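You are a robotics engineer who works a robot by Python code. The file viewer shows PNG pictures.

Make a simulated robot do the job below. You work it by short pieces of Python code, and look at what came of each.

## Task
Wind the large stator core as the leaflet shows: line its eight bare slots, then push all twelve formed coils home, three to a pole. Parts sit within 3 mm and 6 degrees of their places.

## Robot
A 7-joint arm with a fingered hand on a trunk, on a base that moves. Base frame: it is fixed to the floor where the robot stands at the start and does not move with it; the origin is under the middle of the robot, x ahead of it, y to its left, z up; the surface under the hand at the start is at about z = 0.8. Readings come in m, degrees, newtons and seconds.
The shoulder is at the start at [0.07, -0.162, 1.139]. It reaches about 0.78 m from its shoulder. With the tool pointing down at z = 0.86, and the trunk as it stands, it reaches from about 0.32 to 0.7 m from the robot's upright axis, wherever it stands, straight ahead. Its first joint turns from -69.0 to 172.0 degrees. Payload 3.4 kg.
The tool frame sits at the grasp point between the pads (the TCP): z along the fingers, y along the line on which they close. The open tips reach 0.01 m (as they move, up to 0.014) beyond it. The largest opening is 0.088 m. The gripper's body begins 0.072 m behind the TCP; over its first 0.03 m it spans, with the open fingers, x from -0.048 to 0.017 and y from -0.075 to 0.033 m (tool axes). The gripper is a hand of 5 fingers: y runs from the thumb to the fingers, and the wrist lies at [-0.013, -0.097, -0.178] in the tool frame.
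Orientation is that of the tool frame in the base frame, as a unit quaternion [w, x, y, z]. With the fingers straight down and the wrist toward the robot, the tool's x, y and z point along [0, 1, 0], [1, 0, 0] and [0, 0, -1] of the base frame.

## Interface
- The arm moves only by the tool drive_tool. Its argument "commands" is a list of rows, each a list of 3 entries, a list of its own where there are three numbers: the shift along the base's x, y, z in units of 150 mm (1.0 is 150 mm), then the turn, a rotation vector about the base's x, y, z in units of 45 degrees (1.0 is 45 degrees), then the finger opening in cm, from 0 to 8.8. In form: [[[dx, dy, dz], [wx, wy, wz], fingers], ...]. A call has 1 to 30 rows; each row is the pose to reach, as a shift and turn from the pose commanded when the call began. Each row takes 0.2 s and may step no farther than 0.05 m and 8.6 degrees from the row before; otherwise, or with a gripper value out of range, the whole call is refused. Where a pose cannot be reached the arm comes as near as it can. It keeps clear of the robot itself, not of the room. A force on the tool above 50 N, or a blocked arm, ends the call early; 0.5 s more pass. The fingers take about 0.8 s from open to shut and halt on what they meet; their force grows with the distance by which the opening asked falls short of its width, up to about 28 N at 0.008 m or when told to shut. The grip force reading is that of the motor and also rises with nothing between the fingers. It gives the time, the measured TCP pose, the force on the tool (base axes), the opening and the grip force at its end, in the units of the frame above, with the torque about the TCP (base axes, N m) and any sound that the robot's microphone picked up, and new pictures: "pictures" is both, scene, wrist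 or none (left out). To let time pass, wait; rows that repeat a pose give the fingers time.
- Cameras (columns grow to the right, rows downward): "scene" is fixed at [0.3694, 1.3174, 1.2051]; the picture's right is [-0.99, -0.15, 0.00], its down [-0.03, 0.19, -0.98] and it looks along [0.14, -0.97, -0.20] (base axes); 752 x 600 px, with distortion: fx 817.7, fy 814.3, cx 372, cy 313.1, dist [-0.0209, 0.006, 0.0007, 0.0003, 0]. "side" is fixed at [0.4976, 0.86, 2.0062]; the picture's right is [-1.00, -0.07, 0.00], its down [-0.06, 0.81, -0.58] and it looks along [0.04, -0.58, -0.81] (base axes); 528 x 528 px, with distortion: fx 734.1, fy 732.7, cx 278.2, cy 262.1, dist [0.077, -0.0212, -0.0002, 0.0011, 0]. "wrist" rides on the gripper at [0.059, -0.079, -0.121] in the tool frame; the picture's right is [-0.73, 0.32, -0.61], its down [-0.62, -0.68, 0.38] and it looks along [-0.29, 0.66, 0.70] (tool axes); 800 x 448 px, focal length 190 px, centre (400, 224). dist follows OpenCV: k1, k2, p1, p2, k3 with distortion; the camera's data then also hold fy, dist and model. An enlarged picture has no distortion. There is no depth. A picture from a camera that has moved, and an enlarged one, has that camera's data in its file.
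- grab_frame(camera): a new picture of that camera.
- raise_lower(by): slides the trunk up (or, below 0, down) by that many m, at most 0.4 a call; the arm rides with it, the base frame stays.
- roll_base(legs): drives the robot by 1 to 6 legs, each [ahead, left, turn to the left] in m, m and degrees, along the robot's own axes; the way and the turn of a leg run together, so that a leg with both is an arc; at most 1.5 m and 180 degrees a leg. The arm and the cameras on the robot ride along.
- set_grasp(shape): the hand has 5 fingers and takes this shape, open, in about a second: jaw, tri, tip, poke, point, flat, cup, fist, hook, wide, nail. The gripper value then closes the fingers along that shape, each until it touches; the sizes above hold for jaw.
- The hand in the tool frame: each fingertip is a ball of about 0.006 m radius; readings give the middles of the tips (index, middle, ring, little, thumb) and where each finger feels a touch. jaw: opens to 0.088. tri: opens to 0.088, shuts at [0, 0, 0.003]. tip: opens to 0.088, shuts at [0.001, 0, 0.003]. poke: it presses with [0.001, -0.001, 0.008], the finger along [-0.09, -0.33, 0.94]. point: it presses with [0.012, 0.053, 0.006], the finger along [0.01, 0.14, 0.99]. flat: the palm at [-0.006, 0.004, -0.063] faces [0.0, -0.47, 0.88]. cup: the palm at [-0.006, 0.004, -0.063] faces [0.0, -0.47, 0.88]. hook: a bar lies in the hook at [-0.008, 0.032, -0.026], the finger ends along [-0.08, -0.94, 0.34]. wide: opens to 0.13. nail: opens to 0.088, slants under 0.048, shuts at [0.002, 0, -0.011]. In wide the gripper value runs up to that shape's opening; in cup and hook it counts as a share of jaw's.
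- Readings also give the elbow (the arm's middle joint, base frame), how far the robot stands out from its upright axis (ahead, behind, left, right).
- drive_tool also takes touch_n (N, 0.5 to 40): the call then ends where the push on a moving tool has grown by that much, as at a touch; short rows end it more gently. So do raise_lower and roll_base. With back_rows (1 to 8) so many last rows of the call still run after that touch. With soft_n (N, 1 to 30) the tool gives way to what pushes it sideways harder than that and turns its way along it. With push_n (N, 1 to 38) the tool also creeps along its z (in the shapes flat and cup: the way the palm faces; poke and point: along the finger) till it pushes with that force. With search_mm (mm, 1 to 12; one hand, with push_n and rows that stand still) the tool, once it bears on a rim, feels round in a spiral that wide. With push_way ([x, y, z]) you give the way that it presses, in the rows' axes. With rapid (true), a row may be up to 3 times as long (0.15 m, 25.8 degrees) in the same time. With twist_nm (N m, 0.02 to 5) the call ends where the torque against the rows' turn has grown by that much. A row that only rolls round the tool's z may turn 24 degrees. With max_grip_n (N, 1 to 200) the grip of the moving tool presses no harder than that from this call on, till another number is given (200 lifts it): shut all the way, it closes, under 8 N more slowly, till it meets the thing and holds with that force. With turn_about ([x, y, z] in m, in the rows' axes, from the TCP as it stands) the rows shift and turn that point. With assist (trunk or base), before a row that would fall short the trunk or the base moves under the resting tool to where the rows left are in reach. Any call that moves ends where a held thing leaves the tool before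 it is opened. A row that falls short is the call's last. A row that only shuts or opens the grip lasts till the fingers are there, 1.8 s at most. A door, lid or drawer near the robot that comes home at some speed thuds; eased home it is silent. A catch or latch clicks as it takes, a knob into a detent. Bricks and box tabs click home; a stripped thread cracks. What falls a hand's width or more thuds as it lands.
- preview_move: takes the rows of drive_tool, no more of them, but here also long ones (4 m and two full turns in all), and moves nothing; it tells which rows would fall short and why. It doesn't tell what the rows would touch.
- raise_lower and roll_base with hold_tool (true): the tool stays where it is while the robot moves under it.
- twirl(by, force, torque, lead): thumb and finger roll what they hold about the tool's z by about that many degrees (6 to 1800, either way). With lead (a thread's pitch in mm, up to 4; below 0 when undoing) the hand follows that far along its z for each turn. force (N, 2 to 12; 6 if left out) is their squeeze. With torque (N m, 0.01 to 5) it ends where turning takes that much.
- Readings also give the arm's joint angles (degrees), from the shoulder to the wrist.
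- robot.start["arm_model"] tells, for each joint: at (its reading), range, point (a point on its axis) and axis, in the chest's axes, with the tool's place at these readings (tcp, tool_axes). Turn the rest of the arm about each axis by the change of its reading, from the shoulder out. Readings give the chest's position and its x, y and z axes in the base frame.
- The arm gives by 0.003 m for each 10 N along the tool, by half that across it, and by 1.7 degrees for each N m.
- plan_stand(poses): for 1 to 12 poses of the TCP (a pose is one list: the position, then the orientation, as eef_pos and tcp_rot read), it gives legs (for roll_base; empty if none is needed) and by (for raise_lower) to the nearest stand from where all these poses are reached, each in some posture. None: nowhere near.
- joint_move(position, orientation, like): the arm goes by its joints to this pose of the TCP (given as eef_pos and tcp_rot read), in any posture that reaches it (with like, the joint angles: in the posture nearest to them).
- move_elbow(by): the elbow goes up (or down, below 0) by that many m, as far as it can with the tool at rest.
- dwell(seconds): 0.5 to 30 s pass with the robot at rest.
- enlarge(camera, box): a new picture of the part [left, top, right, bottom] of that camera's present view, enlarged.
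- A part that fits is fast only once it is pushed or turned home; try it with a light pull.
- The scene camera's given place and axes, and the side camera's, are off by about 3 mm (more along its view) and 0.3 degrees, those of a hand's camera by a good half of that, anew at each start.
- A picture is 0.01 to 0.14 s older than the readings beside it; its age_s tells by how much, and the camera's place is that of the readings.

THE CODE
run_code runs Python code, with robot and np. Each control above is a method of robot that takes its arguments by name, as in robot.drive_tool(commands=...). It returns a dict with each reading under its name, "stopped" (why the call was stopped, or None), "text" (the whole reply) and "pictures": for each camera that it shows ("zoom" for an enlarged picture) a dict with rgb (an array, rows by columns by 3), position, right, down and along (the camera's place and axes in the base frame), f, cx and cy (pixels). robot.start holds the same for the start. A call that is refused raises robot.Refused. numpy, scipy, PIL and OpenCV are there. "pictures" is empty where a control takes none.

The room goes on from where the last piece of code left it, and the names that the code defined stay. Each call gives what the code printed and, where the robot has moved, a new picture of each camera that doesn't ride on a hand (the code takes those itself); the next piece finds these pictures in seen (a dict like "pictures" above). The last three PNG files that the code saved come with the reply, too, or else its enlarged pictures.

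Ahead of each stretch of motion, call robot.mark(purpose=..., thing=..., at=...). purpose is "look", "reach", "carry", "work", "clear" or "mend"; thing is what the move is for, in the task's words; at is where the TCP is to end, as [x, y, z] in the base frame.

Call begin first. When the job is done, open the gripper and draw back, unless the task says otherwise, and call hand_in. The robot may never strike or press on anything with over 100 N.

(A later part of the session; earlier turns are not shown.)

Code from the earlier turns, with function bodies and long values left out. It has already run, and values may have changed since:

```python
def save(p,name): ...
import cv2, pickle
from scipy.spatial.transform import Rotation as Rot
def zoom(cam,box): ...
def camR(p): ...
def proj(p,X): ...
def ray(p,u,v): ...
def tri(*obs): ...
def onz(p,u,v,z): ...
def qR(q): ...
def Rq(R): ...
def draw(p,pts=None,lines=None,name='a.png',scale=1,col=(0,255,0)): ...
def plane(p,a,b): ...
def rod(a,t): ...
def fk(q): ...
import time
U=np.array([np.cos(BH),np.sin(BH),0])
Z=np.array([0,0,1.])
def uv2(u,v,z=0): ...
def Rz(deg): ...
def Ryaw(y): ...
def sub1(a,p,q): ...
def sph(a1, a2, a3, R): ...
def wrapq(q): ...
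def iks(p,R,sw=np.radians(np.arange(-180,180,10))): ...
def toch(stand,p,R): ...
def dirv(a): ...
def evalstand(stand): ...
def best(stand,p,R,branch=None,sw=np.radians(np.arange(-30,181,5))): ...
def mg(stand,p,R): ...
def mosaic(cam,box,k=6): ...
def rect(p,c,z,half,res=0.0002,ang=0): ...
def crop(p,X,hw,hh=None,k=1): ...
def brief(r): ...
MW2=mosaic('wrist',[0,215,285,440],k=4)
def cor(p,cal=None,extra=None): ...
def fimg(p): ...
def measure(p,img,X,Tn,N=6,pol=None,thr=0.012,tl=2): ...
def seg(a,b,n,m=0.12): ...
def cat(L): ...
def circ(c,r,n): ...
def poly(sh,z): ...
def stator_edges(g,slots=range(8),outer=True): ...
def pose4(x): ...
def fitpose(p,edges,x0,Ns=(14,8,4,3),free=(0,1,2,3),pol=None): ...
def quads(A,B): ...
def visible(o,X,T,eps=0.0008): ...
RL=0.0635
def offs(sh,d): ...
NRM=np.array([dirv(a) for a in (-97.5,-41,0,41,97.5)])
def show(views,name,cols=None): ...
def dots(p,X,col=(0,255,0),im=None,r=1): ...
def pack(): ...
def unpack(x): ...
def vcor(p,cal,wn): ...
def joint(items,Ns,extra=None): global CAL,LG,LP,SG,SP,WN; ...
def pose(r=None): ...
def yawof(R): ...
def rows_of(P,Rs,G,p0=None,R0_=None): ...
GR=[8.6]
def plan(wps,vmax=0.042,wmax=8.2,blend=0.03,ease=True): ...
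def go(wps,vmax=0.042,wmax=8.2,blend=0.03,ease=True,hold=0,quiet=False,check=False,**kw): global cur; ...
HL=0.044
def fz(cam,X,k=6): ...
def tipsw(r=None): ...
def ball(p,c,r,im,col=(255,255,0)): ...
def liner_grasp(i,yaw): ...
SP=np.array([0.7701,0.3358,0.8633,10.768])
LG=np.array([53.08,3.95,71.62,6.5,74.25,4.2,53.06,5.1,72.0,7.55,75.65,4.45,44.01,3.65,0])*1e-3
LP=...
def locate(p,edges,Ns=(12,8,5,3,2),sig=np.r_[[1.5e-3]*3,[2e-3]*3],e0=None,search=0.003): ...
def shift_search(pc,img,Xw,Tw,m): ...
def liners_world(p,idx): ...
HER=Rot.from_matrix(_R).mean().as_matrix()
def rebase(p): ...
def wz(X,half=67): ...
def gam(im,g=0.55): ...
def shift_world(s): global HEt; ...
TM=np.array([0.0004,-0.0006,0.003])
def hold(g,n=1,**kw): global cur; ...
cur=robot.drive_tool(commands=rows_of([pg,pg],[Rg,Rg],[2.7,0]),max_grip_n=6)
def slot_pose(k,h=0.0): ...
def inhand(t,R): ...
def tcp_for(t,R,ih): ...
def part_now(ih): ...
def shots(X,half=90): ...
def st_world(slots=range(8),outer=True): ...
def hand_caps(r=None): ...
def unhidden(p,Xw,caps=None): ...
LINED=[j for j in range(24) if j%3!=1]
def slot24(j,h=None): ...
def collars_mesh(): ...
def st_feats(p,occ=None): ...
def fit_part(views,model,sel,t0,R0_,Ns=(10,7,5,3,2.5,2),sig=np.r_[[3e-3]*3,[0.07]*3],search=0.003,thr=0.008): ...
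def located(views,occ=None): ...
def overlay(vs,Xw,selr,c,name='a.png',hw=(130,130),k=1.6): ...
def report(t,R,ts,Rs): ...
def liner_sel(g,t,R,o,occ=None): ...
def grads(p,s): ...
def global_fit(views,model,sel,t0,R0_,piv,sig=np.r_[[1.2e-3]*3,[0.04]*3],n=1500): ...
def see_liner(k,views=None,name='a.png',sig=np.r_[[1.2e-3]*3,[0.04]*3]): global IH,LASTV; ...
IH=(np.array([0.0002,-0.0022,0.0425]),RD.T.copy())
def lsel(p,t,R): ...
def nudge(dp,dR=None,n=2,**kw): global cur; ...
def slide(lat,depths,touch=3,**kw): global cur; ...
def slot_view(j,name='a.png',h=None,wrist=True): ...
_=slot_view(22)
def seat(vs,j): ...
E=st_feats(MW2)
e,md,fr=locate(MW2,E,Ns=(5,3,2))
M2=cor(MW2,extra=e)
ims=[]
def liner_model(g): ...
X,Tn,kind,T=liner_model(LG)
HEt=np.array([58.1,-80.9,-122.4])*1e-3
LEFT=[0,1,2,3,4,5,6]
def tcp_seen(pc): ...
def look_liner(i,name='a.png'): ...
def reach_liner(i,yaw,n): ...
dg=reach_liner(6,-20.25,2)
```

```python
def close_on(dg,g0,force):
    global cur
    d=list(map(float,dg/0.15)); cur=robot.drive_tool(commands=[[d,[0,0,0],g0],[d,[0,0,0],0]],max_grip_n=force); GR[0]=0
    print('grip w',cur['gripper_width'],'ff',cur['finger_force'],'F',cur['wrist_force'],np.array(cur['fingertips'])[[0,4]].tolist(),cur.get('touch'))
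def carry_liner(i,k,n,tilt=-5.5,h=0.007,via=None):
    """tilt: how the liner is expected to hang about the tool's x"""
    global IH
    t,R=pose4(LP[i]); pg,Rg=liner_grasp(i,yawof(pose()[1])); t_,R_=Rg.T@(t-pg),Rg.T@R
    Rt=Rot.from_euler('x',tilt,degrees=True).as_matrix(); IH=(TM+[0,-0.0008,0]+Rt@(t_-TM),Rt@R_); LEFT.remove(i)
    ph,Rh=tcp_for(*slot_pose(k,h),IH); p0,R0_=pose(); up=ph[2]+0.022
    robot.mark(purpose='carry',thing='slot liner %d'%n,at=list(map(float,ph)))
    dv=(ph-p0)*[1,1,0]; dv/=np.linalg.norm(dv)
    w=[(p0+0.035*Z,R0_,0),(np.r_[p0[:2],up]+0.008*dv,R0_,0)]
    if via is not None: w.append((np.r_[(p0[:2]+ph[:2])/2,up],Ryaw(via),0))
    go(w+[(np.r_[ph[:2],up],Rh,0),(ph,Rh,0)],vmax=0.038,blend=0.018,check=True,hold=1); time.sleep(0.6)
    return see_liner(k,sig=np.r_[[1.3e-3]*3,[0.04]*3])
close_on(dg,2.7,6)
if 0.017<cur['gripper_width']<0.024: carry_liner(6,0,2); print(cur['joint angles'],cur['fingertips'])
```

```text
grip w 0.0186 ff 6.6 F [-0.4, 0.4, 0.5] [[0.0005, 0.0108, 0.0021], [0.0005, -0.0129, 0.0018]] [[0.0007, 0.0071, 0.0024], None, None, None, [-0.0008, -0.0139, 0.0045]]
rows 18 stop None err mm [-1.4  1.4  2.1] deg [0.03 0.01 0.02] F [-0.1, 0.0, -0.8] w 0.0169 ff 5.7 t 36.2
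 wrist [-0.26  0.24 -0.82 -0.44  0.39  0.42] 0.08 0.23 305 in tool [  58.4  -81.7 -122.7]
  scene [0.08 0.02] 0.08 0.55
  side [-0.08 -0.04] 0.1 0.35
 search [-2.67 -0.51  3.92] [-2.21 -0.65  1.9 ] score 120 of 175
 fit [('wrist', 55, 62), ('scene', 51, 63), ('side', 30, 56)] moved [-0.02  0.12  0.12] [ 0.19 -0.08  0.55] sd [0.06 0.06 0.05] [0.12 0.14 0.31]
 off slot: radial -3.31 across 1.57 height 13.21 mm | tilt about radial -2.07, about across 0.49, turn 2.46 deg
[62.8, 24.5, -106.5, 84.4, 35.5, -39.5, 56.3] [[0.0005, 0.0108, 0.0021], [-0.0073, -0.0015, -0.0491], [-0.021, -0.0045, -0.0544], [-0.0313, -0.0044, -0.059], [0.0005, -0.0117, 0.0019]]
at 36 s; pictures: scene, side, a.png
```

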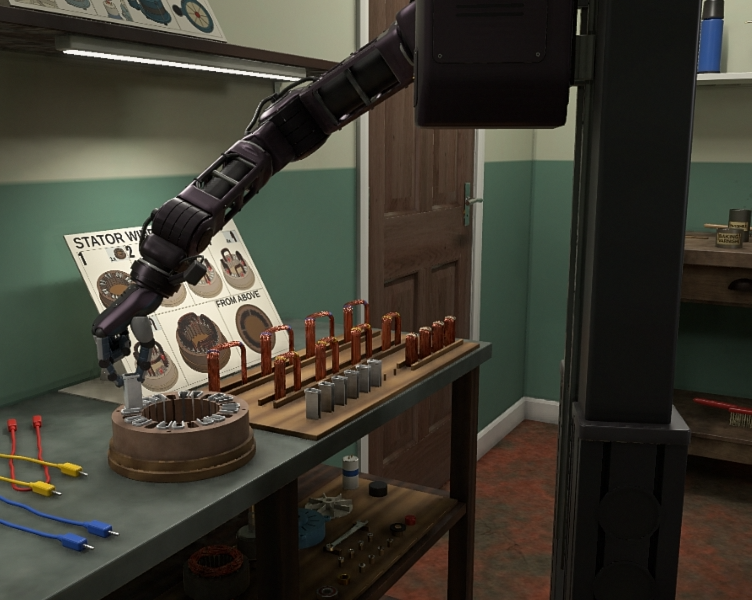

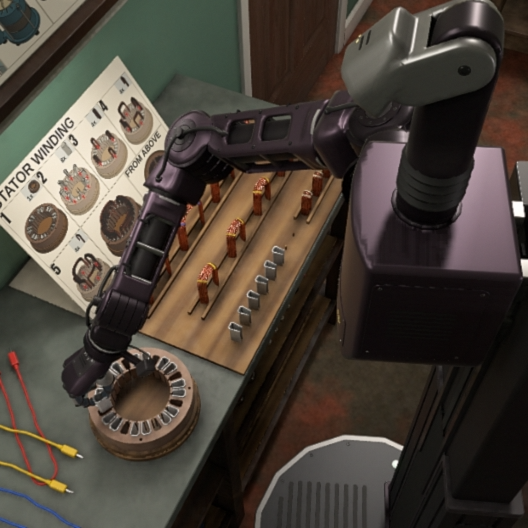

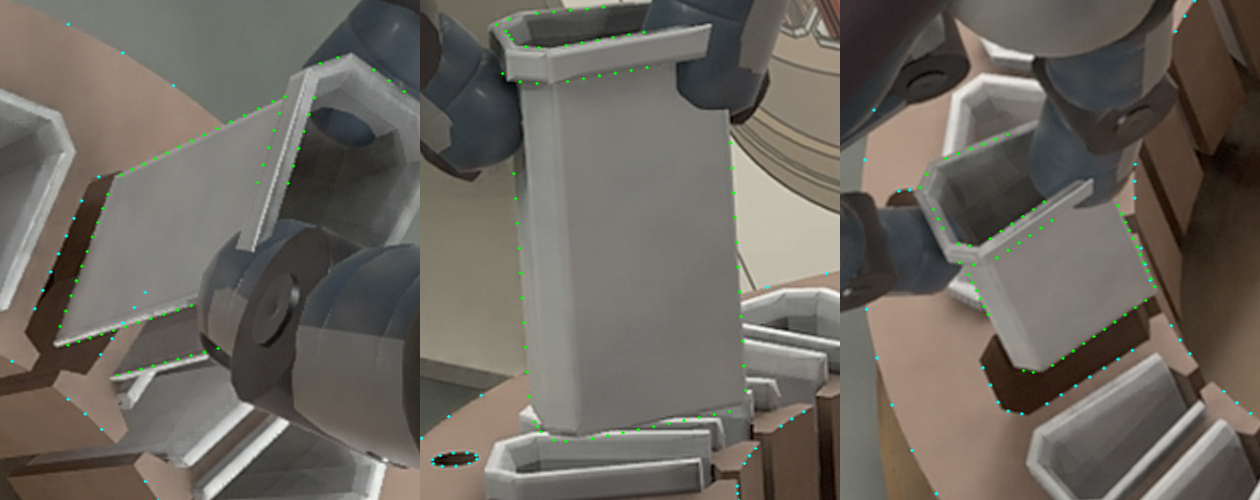

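```python
def align_liner(k,h=0.002):
    t,R=part_now(IH); ts,Rs=slot_pose(k,h); pt,Rt=tcp_for(ts,Rs,IH); dz=t[2]-ts[2]
    w=[(pt+min(0.5*dz,0.004)*Z,Rt,0),(pt,Rt,0)] if dz>0.002 else [(pt,Rt,0)]
    go(w,vmax=0.008,wmax=3,hold=1,blend=0); time.sleep(0.5)
    return see_liner(k,sig=np.r_[[0.9e-3]*3,[0.012]*3])
d,w=align_liner(0); print(cur['fingertips'])
```

```text
rows 4 stop None err mm [-0.3  0.  -1.6] deg [-0.07 -0.19  0.06] F [0.1, 0.4, 0.3] w 0.0172 ff 6.2 t 37.1
 wrist [ 0.59  0.57 -1.54 -0.45  0.3   0.11] 0.14 0.23 301 in tool [  57.8  -82.1 -123.6]
  scene [-0.01  0.06] 0.09 0.54
  side [-0.08 -0.04] 0.1 0.35
 search [-0.12 -0.6   1.18] [ 1.08 -0.15 -1.74] score 113 of 164
 fit [('wrist', 47, 58), ('scene', 41, 51), ('side', 47, 56)] moved [-0.05  0.11  0.13] [ 0.31  0.13 -0.37] sd [0.06 0.05 0.06] [0.13 0.16 0.31]
 off slot: radial -0.08 across 0.32 height 1.69 mm | tilt about radial 0.98, about across -0.89, turn -2.06 deg
[[0.0005, 0.0108, 0.0021], [-0.0073, -0.0015, -0.0491], [-0.021, -0.0041, -0.0546], [-0.0313, -0.0044, -0.059], [0.0009, -0.0117, 0.0017]]
at 37 s; pictures: scene, side, a.png
```

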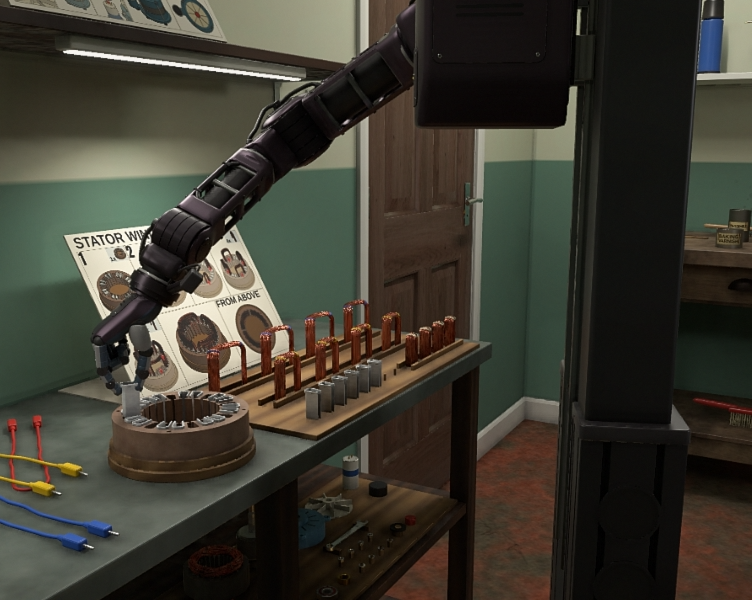

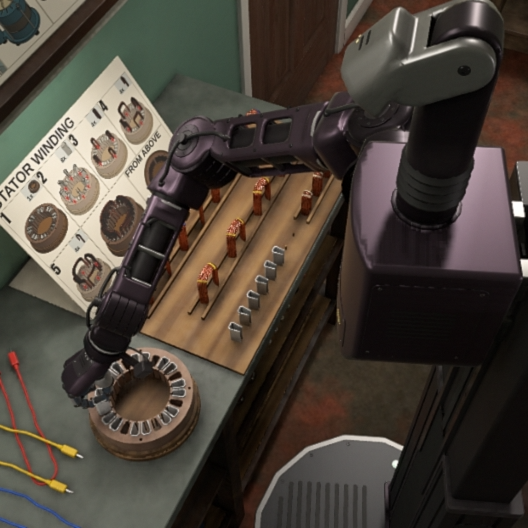

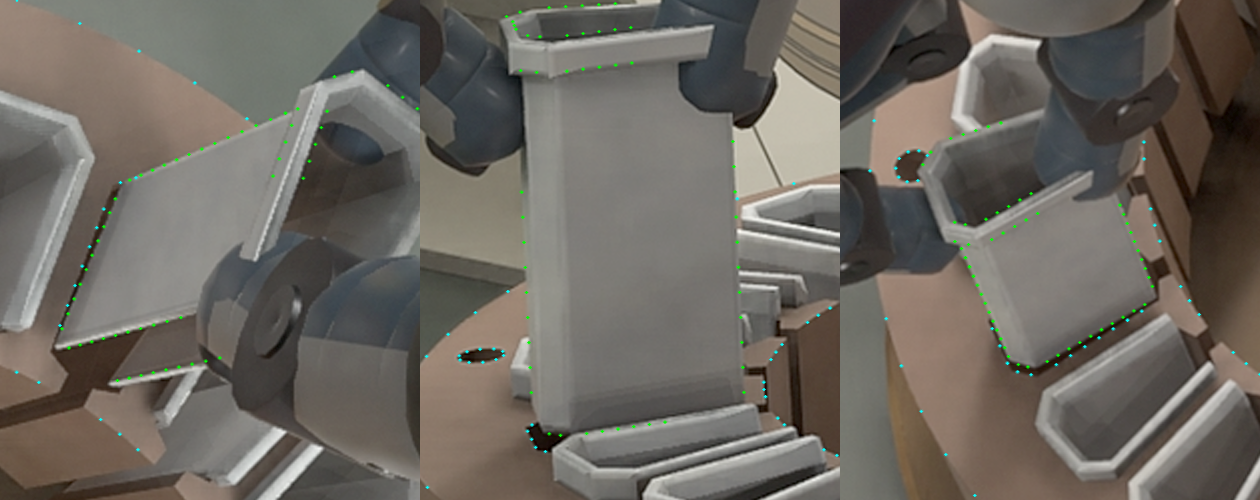

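```python
def sounds(): return [l for l in cur['text'].split('\n') if any(w in l for w in ('sound','hear','click','thud'))]
def insert(ts,Rs,depth,gain=1.0,touch=3,steps=(0,1,2,3.5,6,10,15,20,25,30,35,40,45)):
    """ts,Rs: the part's pose with its lower end at the core's top"""
    global cur
    t,R=part_now(IH); h=t[2]-ts[2]; w=Rot.from_matrix(Rs@R.T).as_rotvec()*gain; Rg=Rot.from_rotvec(w).as_matrix()@R
    hs=[h,max(h*0.5,min(h,0.0008))]+[-s*1e-3 for s in steps if s*1e-3<depth-0.001]+[-depth]
    PP=[tcp_for(ts+x*Z,Rg,IH) for x in hs]; p0,_=pose()
    cur=robot.drive_tool(commands=rows_of([a for a,b in PP],[b for a,b in PP],[GR[0]]*len(PP)),touch_n=touch)
    print('insert: short by',((pose()[0]-PP[-1][0])*1e3).round(1),'of depth',round(depth*1e3,1),'F',cur['wrist_force'],'|',cur['stopped'],'w',cur['gripper_width'],'t',cur['time_s'],sounds())
def tip_depth(ts,Rs,margin=0.0035):
    pt,Rt=tcp_for(ts,Rs,IH); z=(np.array(cur['fingertips'])[[0,4]]@Rt.T+pt)[:,2].min(); return z-0.006-SP[2]-margin
def put_liner(k,n,gain=0.8):
    ts,Rs=slot_pose(k); dep=min(tip_depth(ts,Rs),0.032)
    robot.mark(purpose='work',thing='slot liner %d into its slot'%n,at=list(map(float,tcp_for(ts-dep*Z,Rs,IH)[0])))
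    insert(ts,Rs,dep,gain); time.sleep(0.4)
    d,w=see_liner(k,sig=np.r_[[1.5e-3]*3,[0.02]*3]); return cur['stopped'] is None and d[2]<-dep+0.003
def drop_liner(k,n):
    robot.mark(purpose='clear',thing='slot liner %d'%n,at=list(map(float,pose()[0])))
    hold(3.0); time.sleep(0.6); vs=slot_view(3*k+1,'b.png'); d=seat(vs,3*k+1); LINED.append(3*k+1); return d
if put_liner(0,2): drop_liner(0,2)
```

```text
insert: short by [ 0.2 -2.5  0.9] of depth 23.8 F [0.1, 1.5, 1.0] | None w 0.0147 t 39.9 []
 wrist [-0.04 -1.22 -1.06 -0.17 -0.12 -0.66] 0.12 0.22 302 in tool [  59.2  -80.8 -123.6]
  scene [0.06 0.06] 0.1 0.51
  side [0.02 0.04] 0.09 0.27
 search [-0.13  1.75 -0.93] [ 1.01 -0.91  0.16] score 53 of 82
 fit [('wrist', 19, 27), ('scene', 24, 32), ('side', 15, 30)] moved [-0.18  0.05 -0.08] [0.03 0.11 0.09] sd [0.35 0.22 0.08] [0.34 0.47 0.61]
 off slot: radial 0.41 across -0.08 height -23.84 mm | tilt about radial 0.96, about across -1.38, turn -0.08 deg
w 0.0314 ff 0.0 F [-0.1, 0.6, 0.2] None t 41.4
 wrist [-0.72 -0.12 -0.84 -0.65  0.64  0.05] 0.22 0.19 304 in tool [  58.9  -81.6 -122.6]
  scene [-0.01  0.05] 0.11 0.5
  side [-0.08 -0.05] 0.13 0.27
 search [-0.13 -0.12 -0.12] [-0.01 -0.12 -0.01] score 64 of 74
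 fit [('wrist', 15, 23), ('scene', 23, 27), ('side', 12, 24)] moved [-0.05  0.25  0.09] [0.03 0.01 0.01] sd [0.15 0.14 0.06] [0.16 0.16 0.17]
slot 1 top off (radial,across,up) mm [-0.09  0.18 -0.03]
at 41 s; pictures: scene, side, a.png, b.png
```

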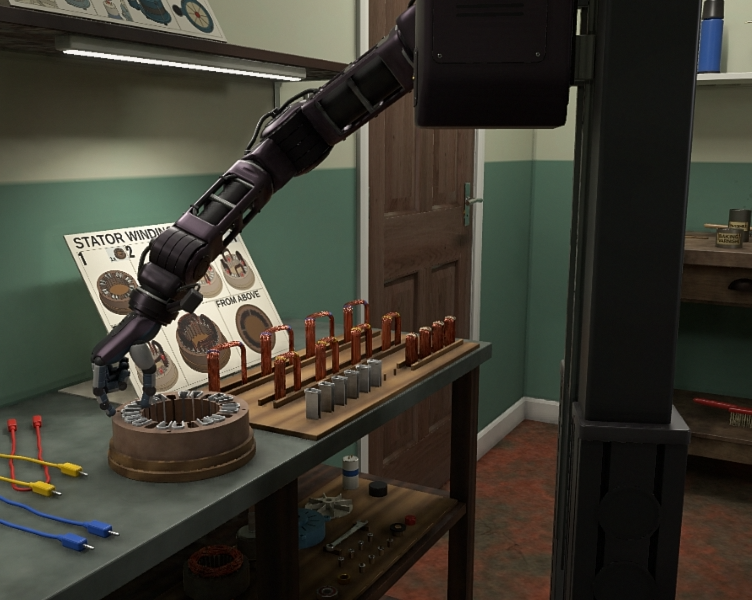

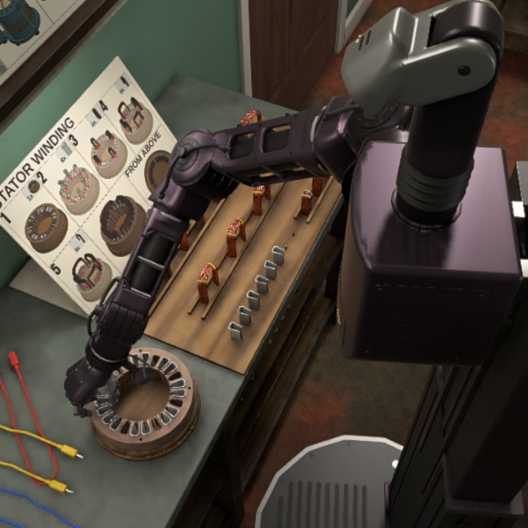

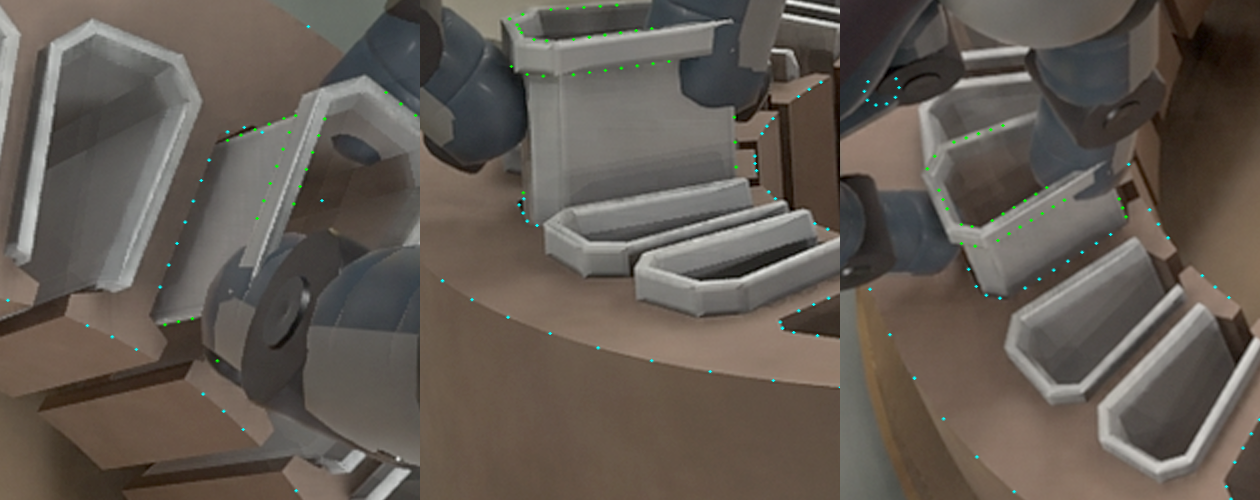

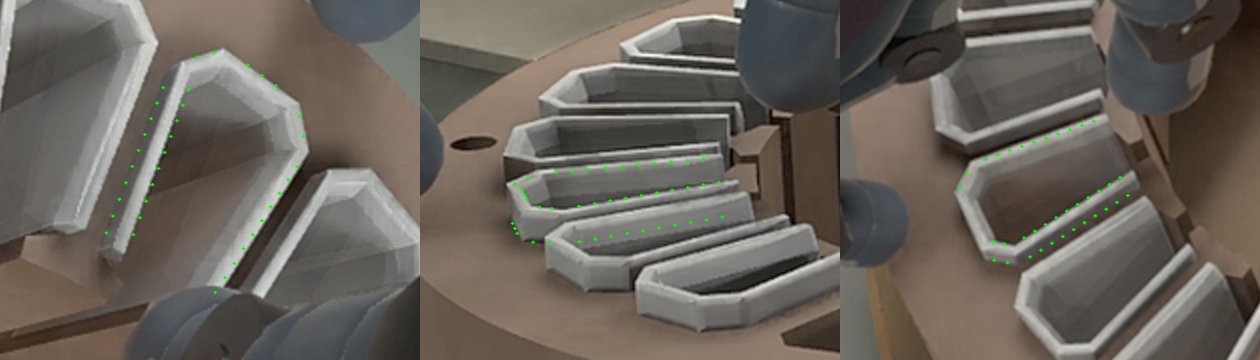

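```python
def liner_grasp(i,yaw):
    t,Rl=pose4(LP[i]); c=t+Rl@np.array([0.0014,0,HL-0.0045]); R=Ryaw(yaw); return c-R@TM,R
dg=reach_liner(5,-20.25,3)
if np.linalg.norm(dg)<0.004:
    close_on(dg,2.7,3.5)
    if 0.016<cur['gripper_width']<0.025: carry_liner(5,1,3,tilt=-4); print(cur['joint angles'],cur['fingertips'])
```

```text
rows 15 stop None err mm [0.1 0.1 0.9] deg [-0.09 -0.07  0.05] F [0.6, 0.4, 0.5] w 0.0297 ff 0.1 t 45.5
 wrist [ 0.83 -1.44  0.21 -0.49 -0.5   0.17] 0.49 0.57 seen-read [ 1.5 -0.3  1. ]
to go (tool axes) [-0.39 -1.5   1.87]
grip w 0.0191 ff 3.4 F [-1.0, 0.0, 0.7] [[-0.0003, 0.0153, 0.0031], [0.0004, -0.0146, 0.0025]] [[-0.0009, 0.0126, 0.0008], None, None, None, [0.0002, -0.0111, 0.0031]]
rows 17 stop None err mm [-0.4 -0.9 -0.7] deg [-0.17 -0.16 -0.03] F [-0.2, 0.1, -0.9] w 0.0194 ff 3.3 t 51.8
 wrist [-0.29 -1.35 -0.9   0.22 -0.16 -1.53] 0.11 0.27 295 in tool [  59.4  -80.7 -123.4]
  scene [0.   0.06] 0.09 0.68
  side [-0.09 -0.  ] 0.09 0.37
 search [-1.18  2.02  2.85] [ 0.27 -0.58  0.28] score 120 of 183
 fit [('wrist', 55, 71), ('scene', 42, 74), ('side', 48, 60)] moved [-0.06 -0.03  0.1 ] [-0.14  0.07 -0.25] sd [0.05 0.08 0.06] [0.22 0.09 0.28]
 off slot: radial 0.92 across 1.35 height 9.26 mm | tilt about radial -0.68, about across -0.10, turn 0.00 deg
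[72.7, 19.2, -123.5, 80.4, 88.5, -17.4, -17.3] [[-0.0003, 0.0153, 0.0031], [-0.0075, -0.003, -0.0456], [-0.0205, -0.0051, -0.0511], [-0.0303, -0.0068, -0.0561], [-0.0004, -0.0141, 0.0023]]
at 52 s; pictures: scene, side, a.png
```

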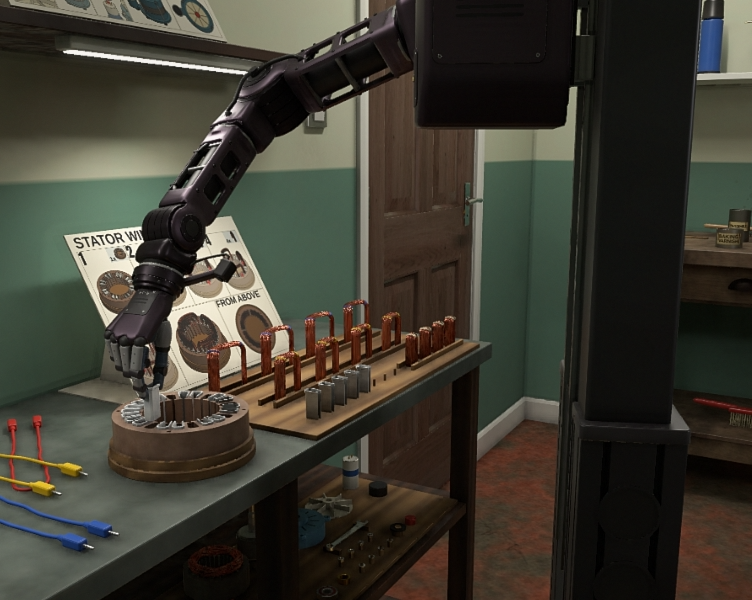

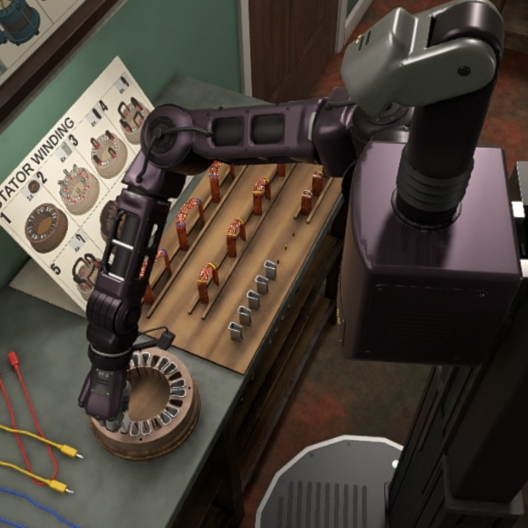

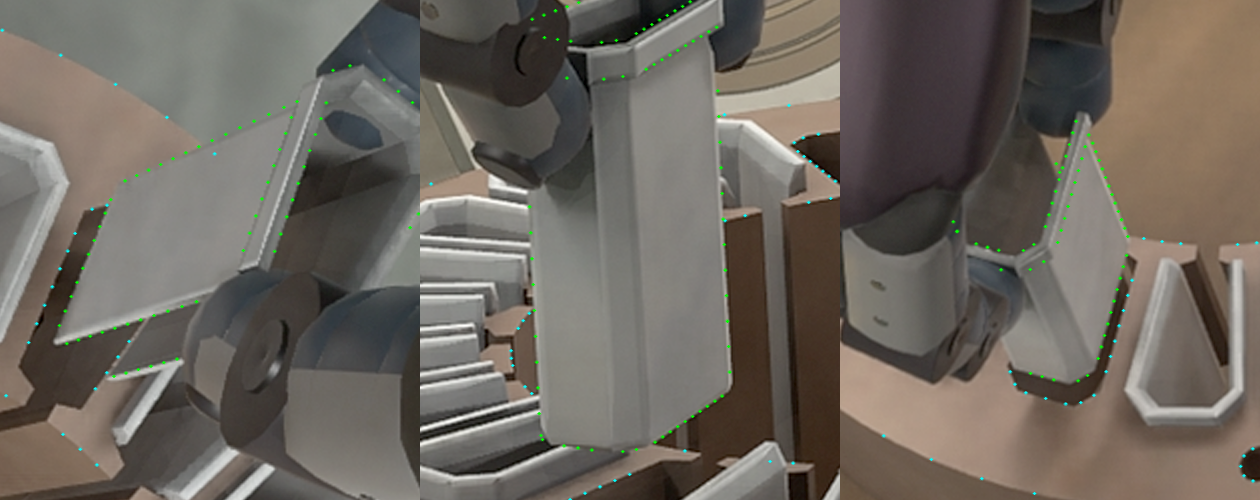

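```python
print('elbow u,z',np.array(cur['elbow'])@U,cur['elbow'][2])
def finish_liner(k,n):
    d,w=align_liner(k)
    if np.hypot(d[0],d[1])>1.3e-3 or abs(w).max()>2.6 or d[2]<0.0003: print('CHECK'); return False
    if put_liner(k,n): drop_liner(k,n); return True
    print('NOT IN'); return False
finish_liner(1,3)
```

```text
elbow u,z 0.597954794186663 1.2724
rows 3 stop None err mm [-0.4  0.7  0.7] deg [-0.08  0.01 -0.13] F [0.0, 0.3, -0.5] w 0.0194 ff 3.5 t 52.8
 wrist [-0.95 -0.67 -0.93 -0.51  0.42  0.14] 0.1 0.24 288 in tool [  59.5  -81.4 -122.7]
  scene [0.06 0.05] 0.13 0.67
  side [-0.01  0.06] 0.1 0.35
 search [-0.23 -0.67 -0.71] [ 0.19 -0.1   0.09] score 138 of 206
 fit [('wrist', 64, 71), ('scene', 42, 73), ('side', 45, 60)] moved [-0.06 -0.01  0.06] [ 0.1   0.05 -0.18] sd [0.05 0.08 0.06] [0.19 0.09 0.27]
 off slot: radial -0.04 across 0.64 height 2.04 mm | tilt about radial -0.00, about across -0.21, turn -0.22 deg
insert: short by [-0.5 -2.  -0.1] of depth 26.3 F [0.7, 0.2, 0.0] | None w 0.0194 t 55.6 []
 wrist [-0.86 -1.99 -0.48 -0.94  0.22 -0.15] 0.15 0.25 286 in tool [  60.1  -80.1 -123. ]
  scene [-0.04  0.06] 0.11 0.66
  side [-0.02  0.06] 0.1 0.43
 search [-0.19  1.62 -0.04] [-0.36 -1.54  0.31] score 62 of 109
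 fit [('wrist', 22, 36), ('scene', 27, 38), ('side', 22, 34)] moved [-0.17  0.27 -0.44] [0.25 0.5  0.12] sd [0.26 0.26 0.08] [0.37 0.36 0.42]
 off slot: radial -0.20 across -0.30 height -26.83 mm | tilt about radial -1.04, about across -0.32, turn 0.22 deg
w 0.0295 ff 0.0 F [1.2, -0.5, 0.8] None t 57.2
 wrist [-0.92 -2.04 -0.43 -0.96 -0.    0.4 ] 0.18 0.18 294 in tool [  60.2  -80.1 -122.9]
  scene [-0.03  0.07] 0.12 0.62
  side [-0.01  0.07] 0.1 0.4
 search [ 0.13 -0.12 -0.08] [-0.   -0.08  0.08] score 61 of 75
 fit [('wrist', 17, 27), ('scene', 19, 21), ('side', 18, 27)] moved [-0.08  0.19  0.01] [0.02 0.01 0.02] sd [0.15 0.16 0.07] [0.16 0.17 0.16]
slot 4 top off (radial,across,up) mm [ 0.06 -0.05 -0.07]
at 57 s; pictures: scene, side, a.png, b.png
```

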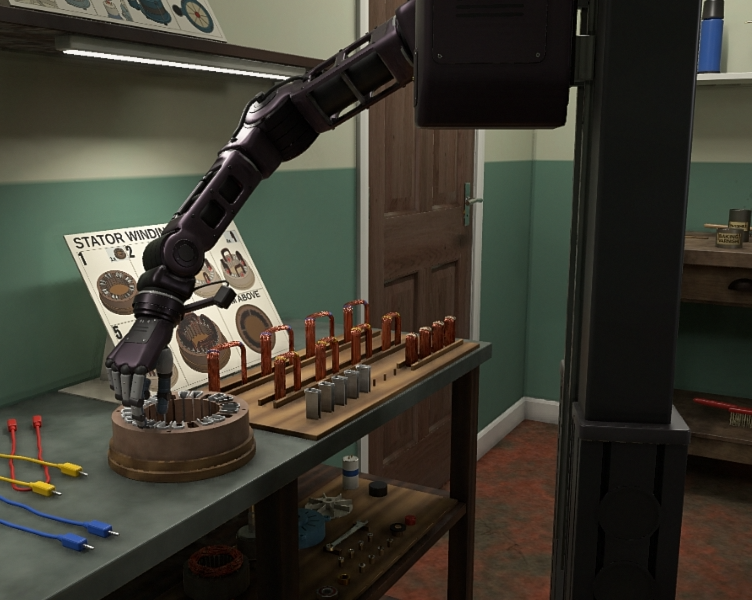

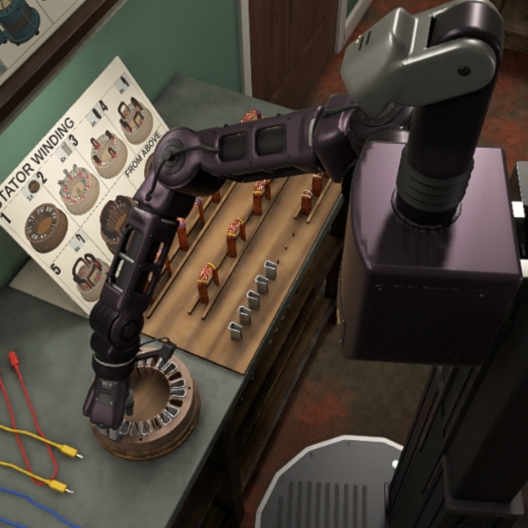

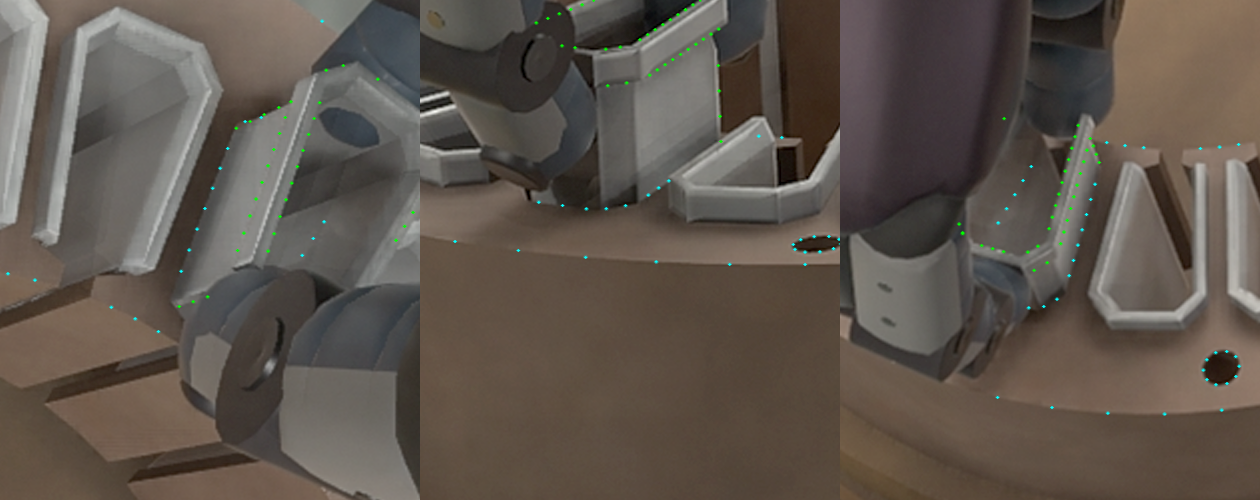

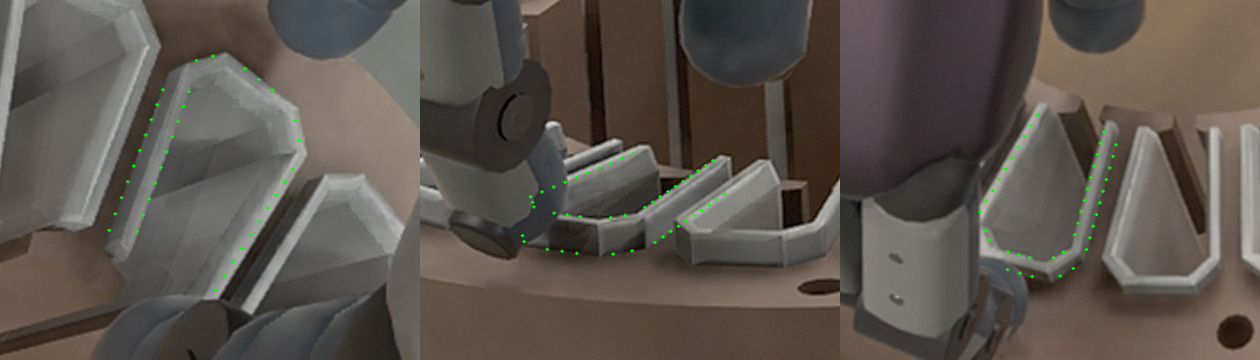

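```python
def fetch_liner(i,k,n,yaw=-20.25,via=None):
    dg=reach_liner(i,yaw,n)
    if np.linalg.norm(dg)>0.004: print('CHECK reach'); return
    close_on(dg,2.7,3.5)
    if not 0.016<cur['gripper_width']<0.025: print('CHECK grip'); return
    carry_liner(i,k,n,tilt=-4,h=0.0055,via=via); print(cur['joint angles'],cur['elbow'])
fetch_liner(4,2,4)
```

```text
rows 16 stop None err mm [-0.9 -1.1 -0.5] deg [-0.03 -0.16  0.05] F [0.2, -0.6, 0.2] w 0.0318 ff 0.0 t 61.4
 wrist [ 0.74 -1.65 -0.88 -1.02 -0.09  0.29] 0.46 0.78 seen-read [1.1 0.5 1.7]
to go (tool axes) [ 0.56 -0.47  1.25]
grip w 0.017 ff 3.3 F [-0.5, 0.2, 0.1] [[0.0004, 0.0137, 0.0046], [0.0, -0.0164, 0.0023]] [[-0.0002, 0.0097, 0.0022], None, None, None, [-0.0001, -0.0121, 0.0016]]
rows 23 stop None err mm [ 1.8 -0.6 -0.4] deg [-0.07 -0.01  0.34] F [0.8, 1.0, -0.4] w 0.016 ff 3.7 t 68.3
 wrist [-0.45 -1.72  0.36 -0.82 -0.07 -0.34] 0.11 0.28 264 in tool [  59.4  -79.6 -122.5]
  scene [-0.03  0.05] 0.12 0.86
  side [-0.03  0.06] 0.15 0.53
 search [-1.44  0.63  0.66] [1.59 0.13 0.06] score 78 of 93
 fit [('wrist', 61, 67), ('scene', 19, 28), ('side', 0, 0)] moved [ 0.05  0.24 -0.18] [ 0.26 -0.23  0.07] sd [0.08 0.15 0.09] [0.27 0.19 0.33]
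 off slot: radial 0.89 across -1.06 height 5.60 mm | tilt about radial -1.08, about across -1.42, turn 0.47 deg
[65.3, 19.2, -110.4, 74.4, 111.8, -46.5, -83.7] [0.6778, 0.1445, 1.2439]
at 68 s; pictures: scene, side, a.png
```

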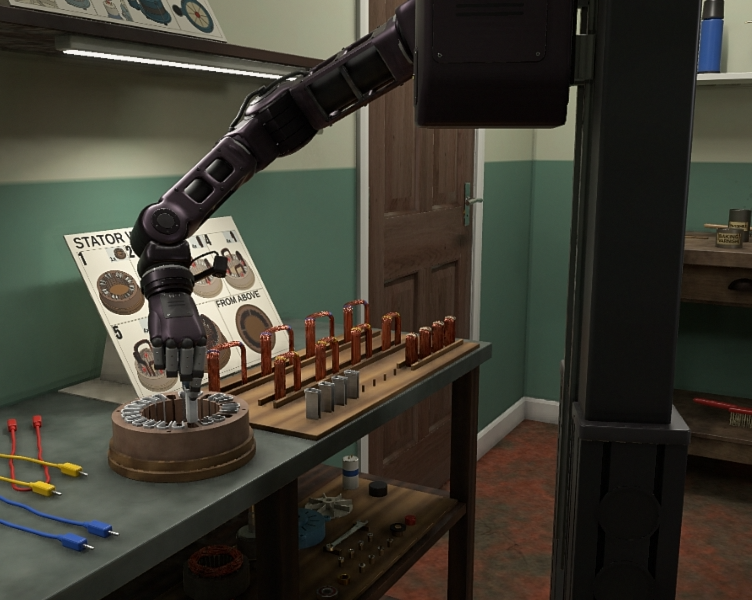

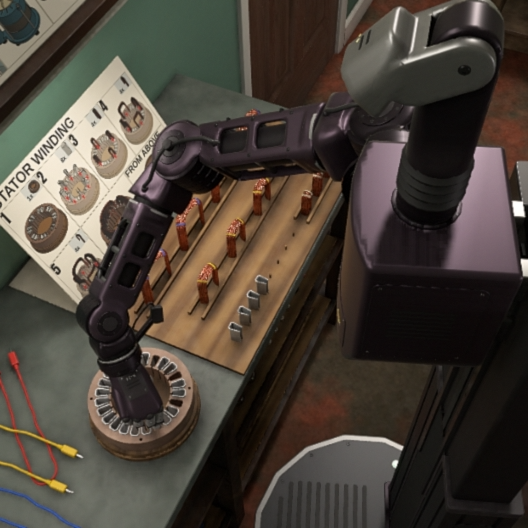

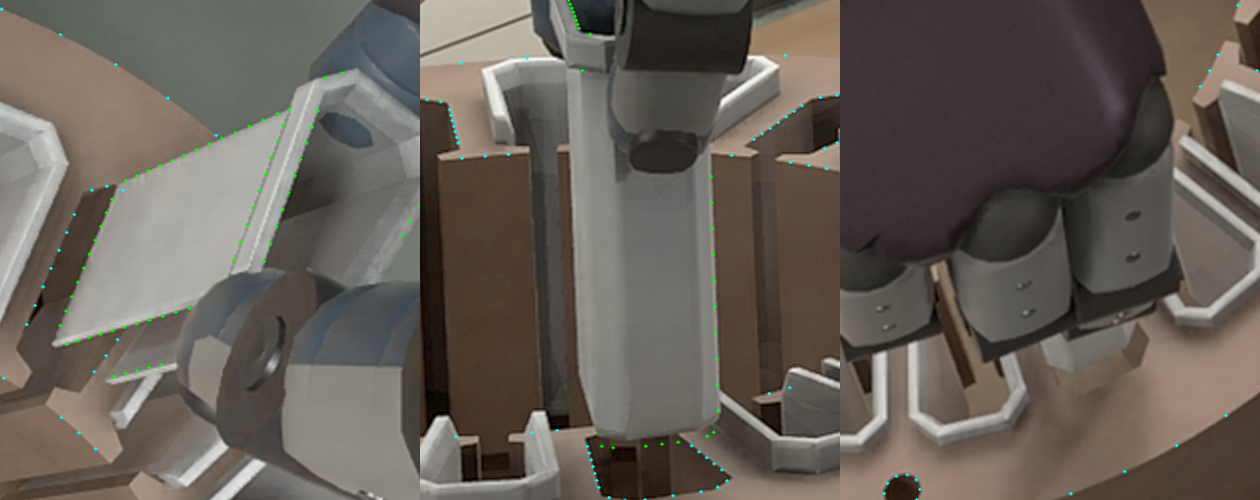

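```python
def liner_model(g):
    o=np.array([RL,0,0]); H,hc,tp=g[12:15]
    B0=poly(g[:6],0)-o; B2=poly(g[:6],H-hc)-o
    C0=poly(offs(g[6:12],-0.0002),H-hc)-o; C1=poly(g[6:12],H-0.0005)-o; CI=poly(offs(g[6:12],-0.0014),H-0.0001)-o
    T=np.vstack([quads(B0,B2),quads(B2,C0),quads(C0,C1),quads(C1,CI)])
    L=[];kind=[]
    for i in range(6): L.append(seg(B0[i],B2[i],14,0.05)); kind+= [('v',i)]*14
    for i,s in ((0,1),(5,-1)):
        d=np.array([0,s*0.0008,0]); L.append(seg(B0[i]+d,B2[i]+d,14,0.05)); kind+=[('vi',i)]*14
    for i,n in enumerate((10,2,3,2,10)):
        for nm,P in (('b',B0),('c0',C0),('c1',C1),('ci',CI)):
            m=(14,4,9,4,14)[i] if nm=='b' else n; L.append(seg(P[i],P[i+1],m,0.1 if m>4 else 0.25)); kind+=[(nm,i)]*m
    X,Tn=cat(L); return X,Tn,kind,T
X,Tn,kind,T=liner_model(LG)
def liner_sel(g,t,R,o,occ=None):
    ol=R.T@(o-t); ok=visible(ol,X,T,0.002); vd=ol/np.linalg.norm(ol); fr=NRM@vd
    B=poly(g[:6],0)-[RL,0,0]; dd=B-ol; ac=np.arctan2(dd[:,0]*vd[1]-dd[:,1]*vd[0],-(dd[:,:2]@vd[:2])); ext=(ac.argmin(),ac.argmax())
    for j,(k,i) in enumerate(kind):
        if k=='v' and 0<i<5: ok[j]&=i in ext
        if k=='v' and i in (0,5): ok[j]&=(vd[0]>=0 and i in ext)
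        if k=='vi': f=fr[0 if i==0 else 4]; ok[j]&=(vd[0]<0 or f<-0.1)
        if k in('b','c0'): ok[j]&=fr[i]>0.12
        if k=='c1': ok[j]&=fr[i]<-0.05
        if k=='ci': ok[j]&=fr[i]>0.0
    if occ is not None and len(occ): ok&=visible(o,X@R.T+t,occ)
    return ok
see_liner(2,LASTV,sig=np.r_[[1.3e-3]*3,[0.03]*3])
```

```text
wrist [-0.45 -1.72  0.37 -0.85 -0.05 -0.31] 0.11 0.28 264 in tool [  59.4  -79.6 -122.5]
  scene [-0.03  0.05] 0.12 0.86
  side [-0.03  0.06] 0.15 0.53
 search [ 0.13 -0.37  0.81] [ 0.07  0.28 -0.16] score 101 of 121
 fit [('wrist', 60, 71), ('scene', 40, 50), ('side', 0, 0)] moved [ 0.06 -0.13  0.04] [-0.36 -0.23  0.18] sd [0.07 0.12 0.06] [0.26 0.17 0.27]
 off slot: radial 0.52 across -0.82 height 6.45 mm | tilt about radial -0.88, about across -1.21, turn 0.49 deg
at 68 s; pictures: a.png
```

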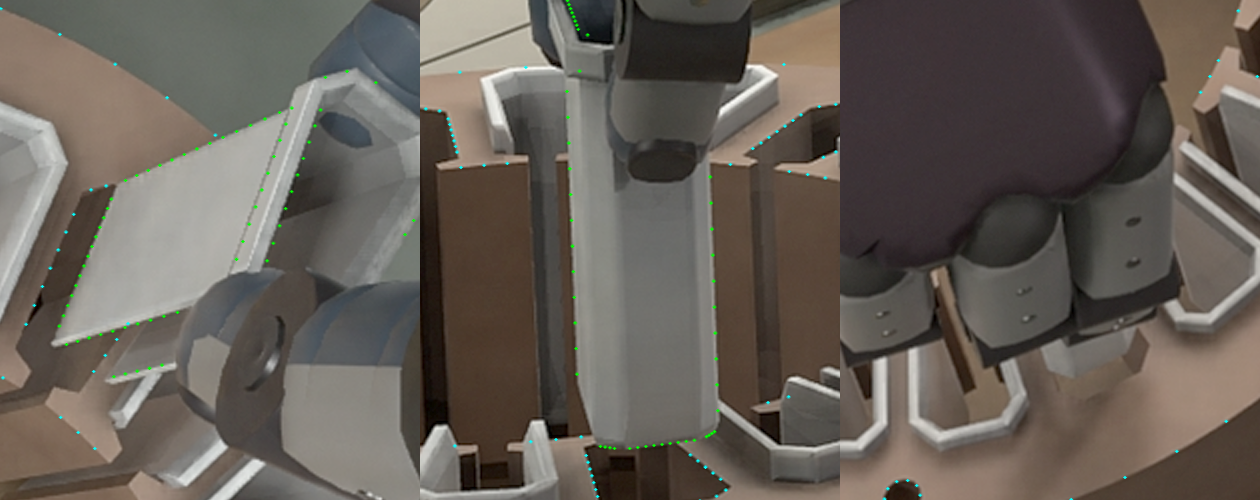

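```python
finish_liner(2,4)
```

```text
rows 3 stop None err mm [-1.3 -1.1  1.7] deg [ 0.12 -0.28 -0.22] F [-0.1, -1.0, -0.2] w 0.016 ff 3.6 t 69.2
 wrist [-0.44 -1.64  1.86 -0.71  0.42 -1.32] 0.19 0.23 256 in tool [  58.9  -78.7 -121.5]
  scene [0.04 0.  ] 0.11 0.85
  side [-0.07  0.01] 0.2 0.52
 search [ 0.01  0.57 -0.99] [ 0.6   0.23 -0.24] score 101 of 121
 fit [('wrist', 59, 71), ('scene', 42, 50), ('side', 0, 0)] moved [ 0.02 -0.16  0.03] [-0.54 -0.17  0.  ] sd [0.07 0.12 0.07] [0.27 0.18 0.27]
 off slot: radial 0.51 across 1.11 height 2.74 mm | tilt about radial -0.28, about across -0.04, turn -0.45 deg
insert: short by [-0.3 -0.3 23.5] of depth 28.0 F [-0.5, 0.0, 1.1] | stopped in row 8: the force on the tool changed by as much as was asked; the commanded pose now lies on the row's line, as far along as the tool got w 0.0152 t 71.3 []
 wrist [ 0.1  -2.51  0.73 -0.95 -0.32 -0.23] 0.11 0.22 249 in tool [  59.4  -78.7 -122.9]
  scene [0.06 0.02] 0.11 0.83
  side [-0.07  0.01] 0.18 0.48
 search [-0.19 -0.82  3.82] [-0.29 -3.82  1.52] score 55 of 82
 fit [('wrist', 62, 65), ('scene', 18, 19), ('side', 0, 0)] moved [ 0.59 -1.66  0.93] [-2.07 -1.29 -0.51] sd [0.09 0.2  0.34] [0.37 0.25 0.3 ]
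 off slot: radial -3.84 across -0.26 height 0.26 mm | tilt about radial -2.51, about across 4.66, turn 1.05 deg
NOT IN
at 71 s; pictures: scene, side, a.png
```

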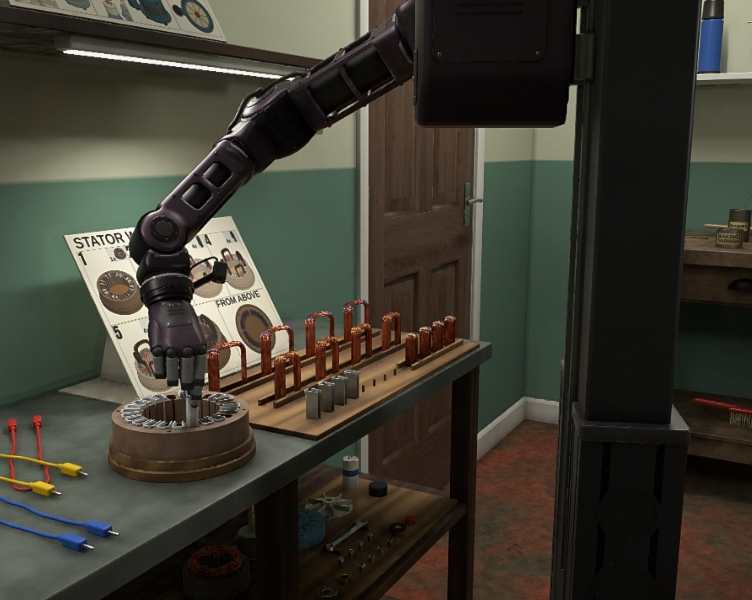

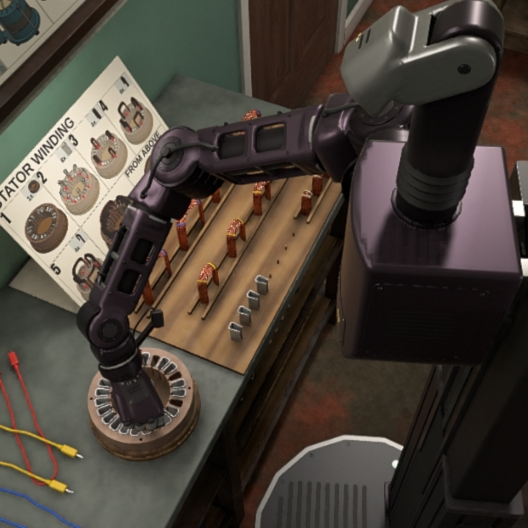

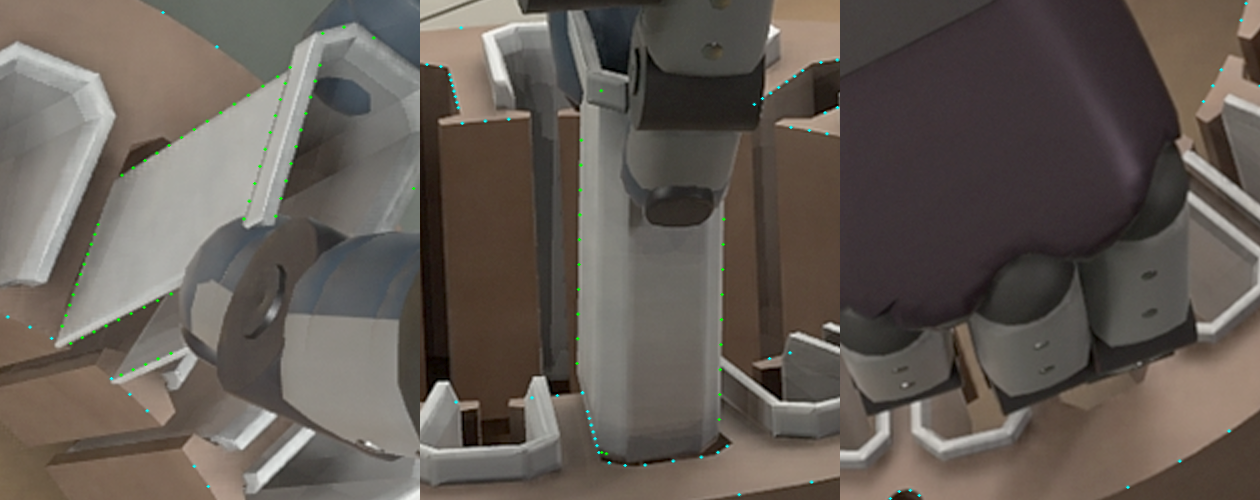

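```python
robot.mark(purpose='mend',thing='slot liner 4',at=list(map(float,pose()[0]+0.003*Z)))
p0,R0_=pose(); pt,Rt=tcp_for(*slot_pose(2,0.0035),IH)
go([(p0+0.003*Z,R0_,0),(pt,Rt,0)],vmax=0.004,wmax=3,hold=1,blend=0); time.sleep(0.5)
see_liner(2,sig=np.r_[[1.3e-3]*3,[0.03]*3]); print(cur['fingertips'],cur['touch'])
```

```text
rows 5 stop None err mm [-1.6  1.   0.1] deg [ 0.21 -0.17  0.16] F [0.1, -0.1, -0.5] w 0.0152 ff 3.7 t 72.5
 wrist [ 0.1  -1.55  0.63 -1.06  0.04  0.5 ] 0.1 0.25 259 in tool [  58.8  -79.4 -122.6]
  scene [0.05 0.  ] 0.12 0.84
  side [-0.08  0.02] 0.17 0.47
 search [ 0.84 -0.18 -0.85] [ 1.29 -2.31  0.08] score 93 of 107
 fit [('wrist', 63, 68), ('scene', 33, 39), ('side', 0, 0)] moved [ 0.07 -0.17 -0.03] [-0.55 -0.35 -0.13] sd [0.09 0.15 0.07] [0.33 0.25 0.28]
 off slot: radial 0.80 across -1.75 height 2.79 mm | tilt about radial -2.88, about across 0.76, turn 0.13 deg
[[0.0009, 0.0128, 0.0027], [-0.0074, -0.0025, -0.045], [-0.0206, -0.0048, -0.0511], [-0.0301, -0.0054, -0.056], [0.0001, -0.0147, 0.0017]] [[0.0012, 0.0086, 0.0029], None, None, None, [0.0005, -0.0126, 0.0004]]
at 73 s; pictures: scene, side, a.png
```

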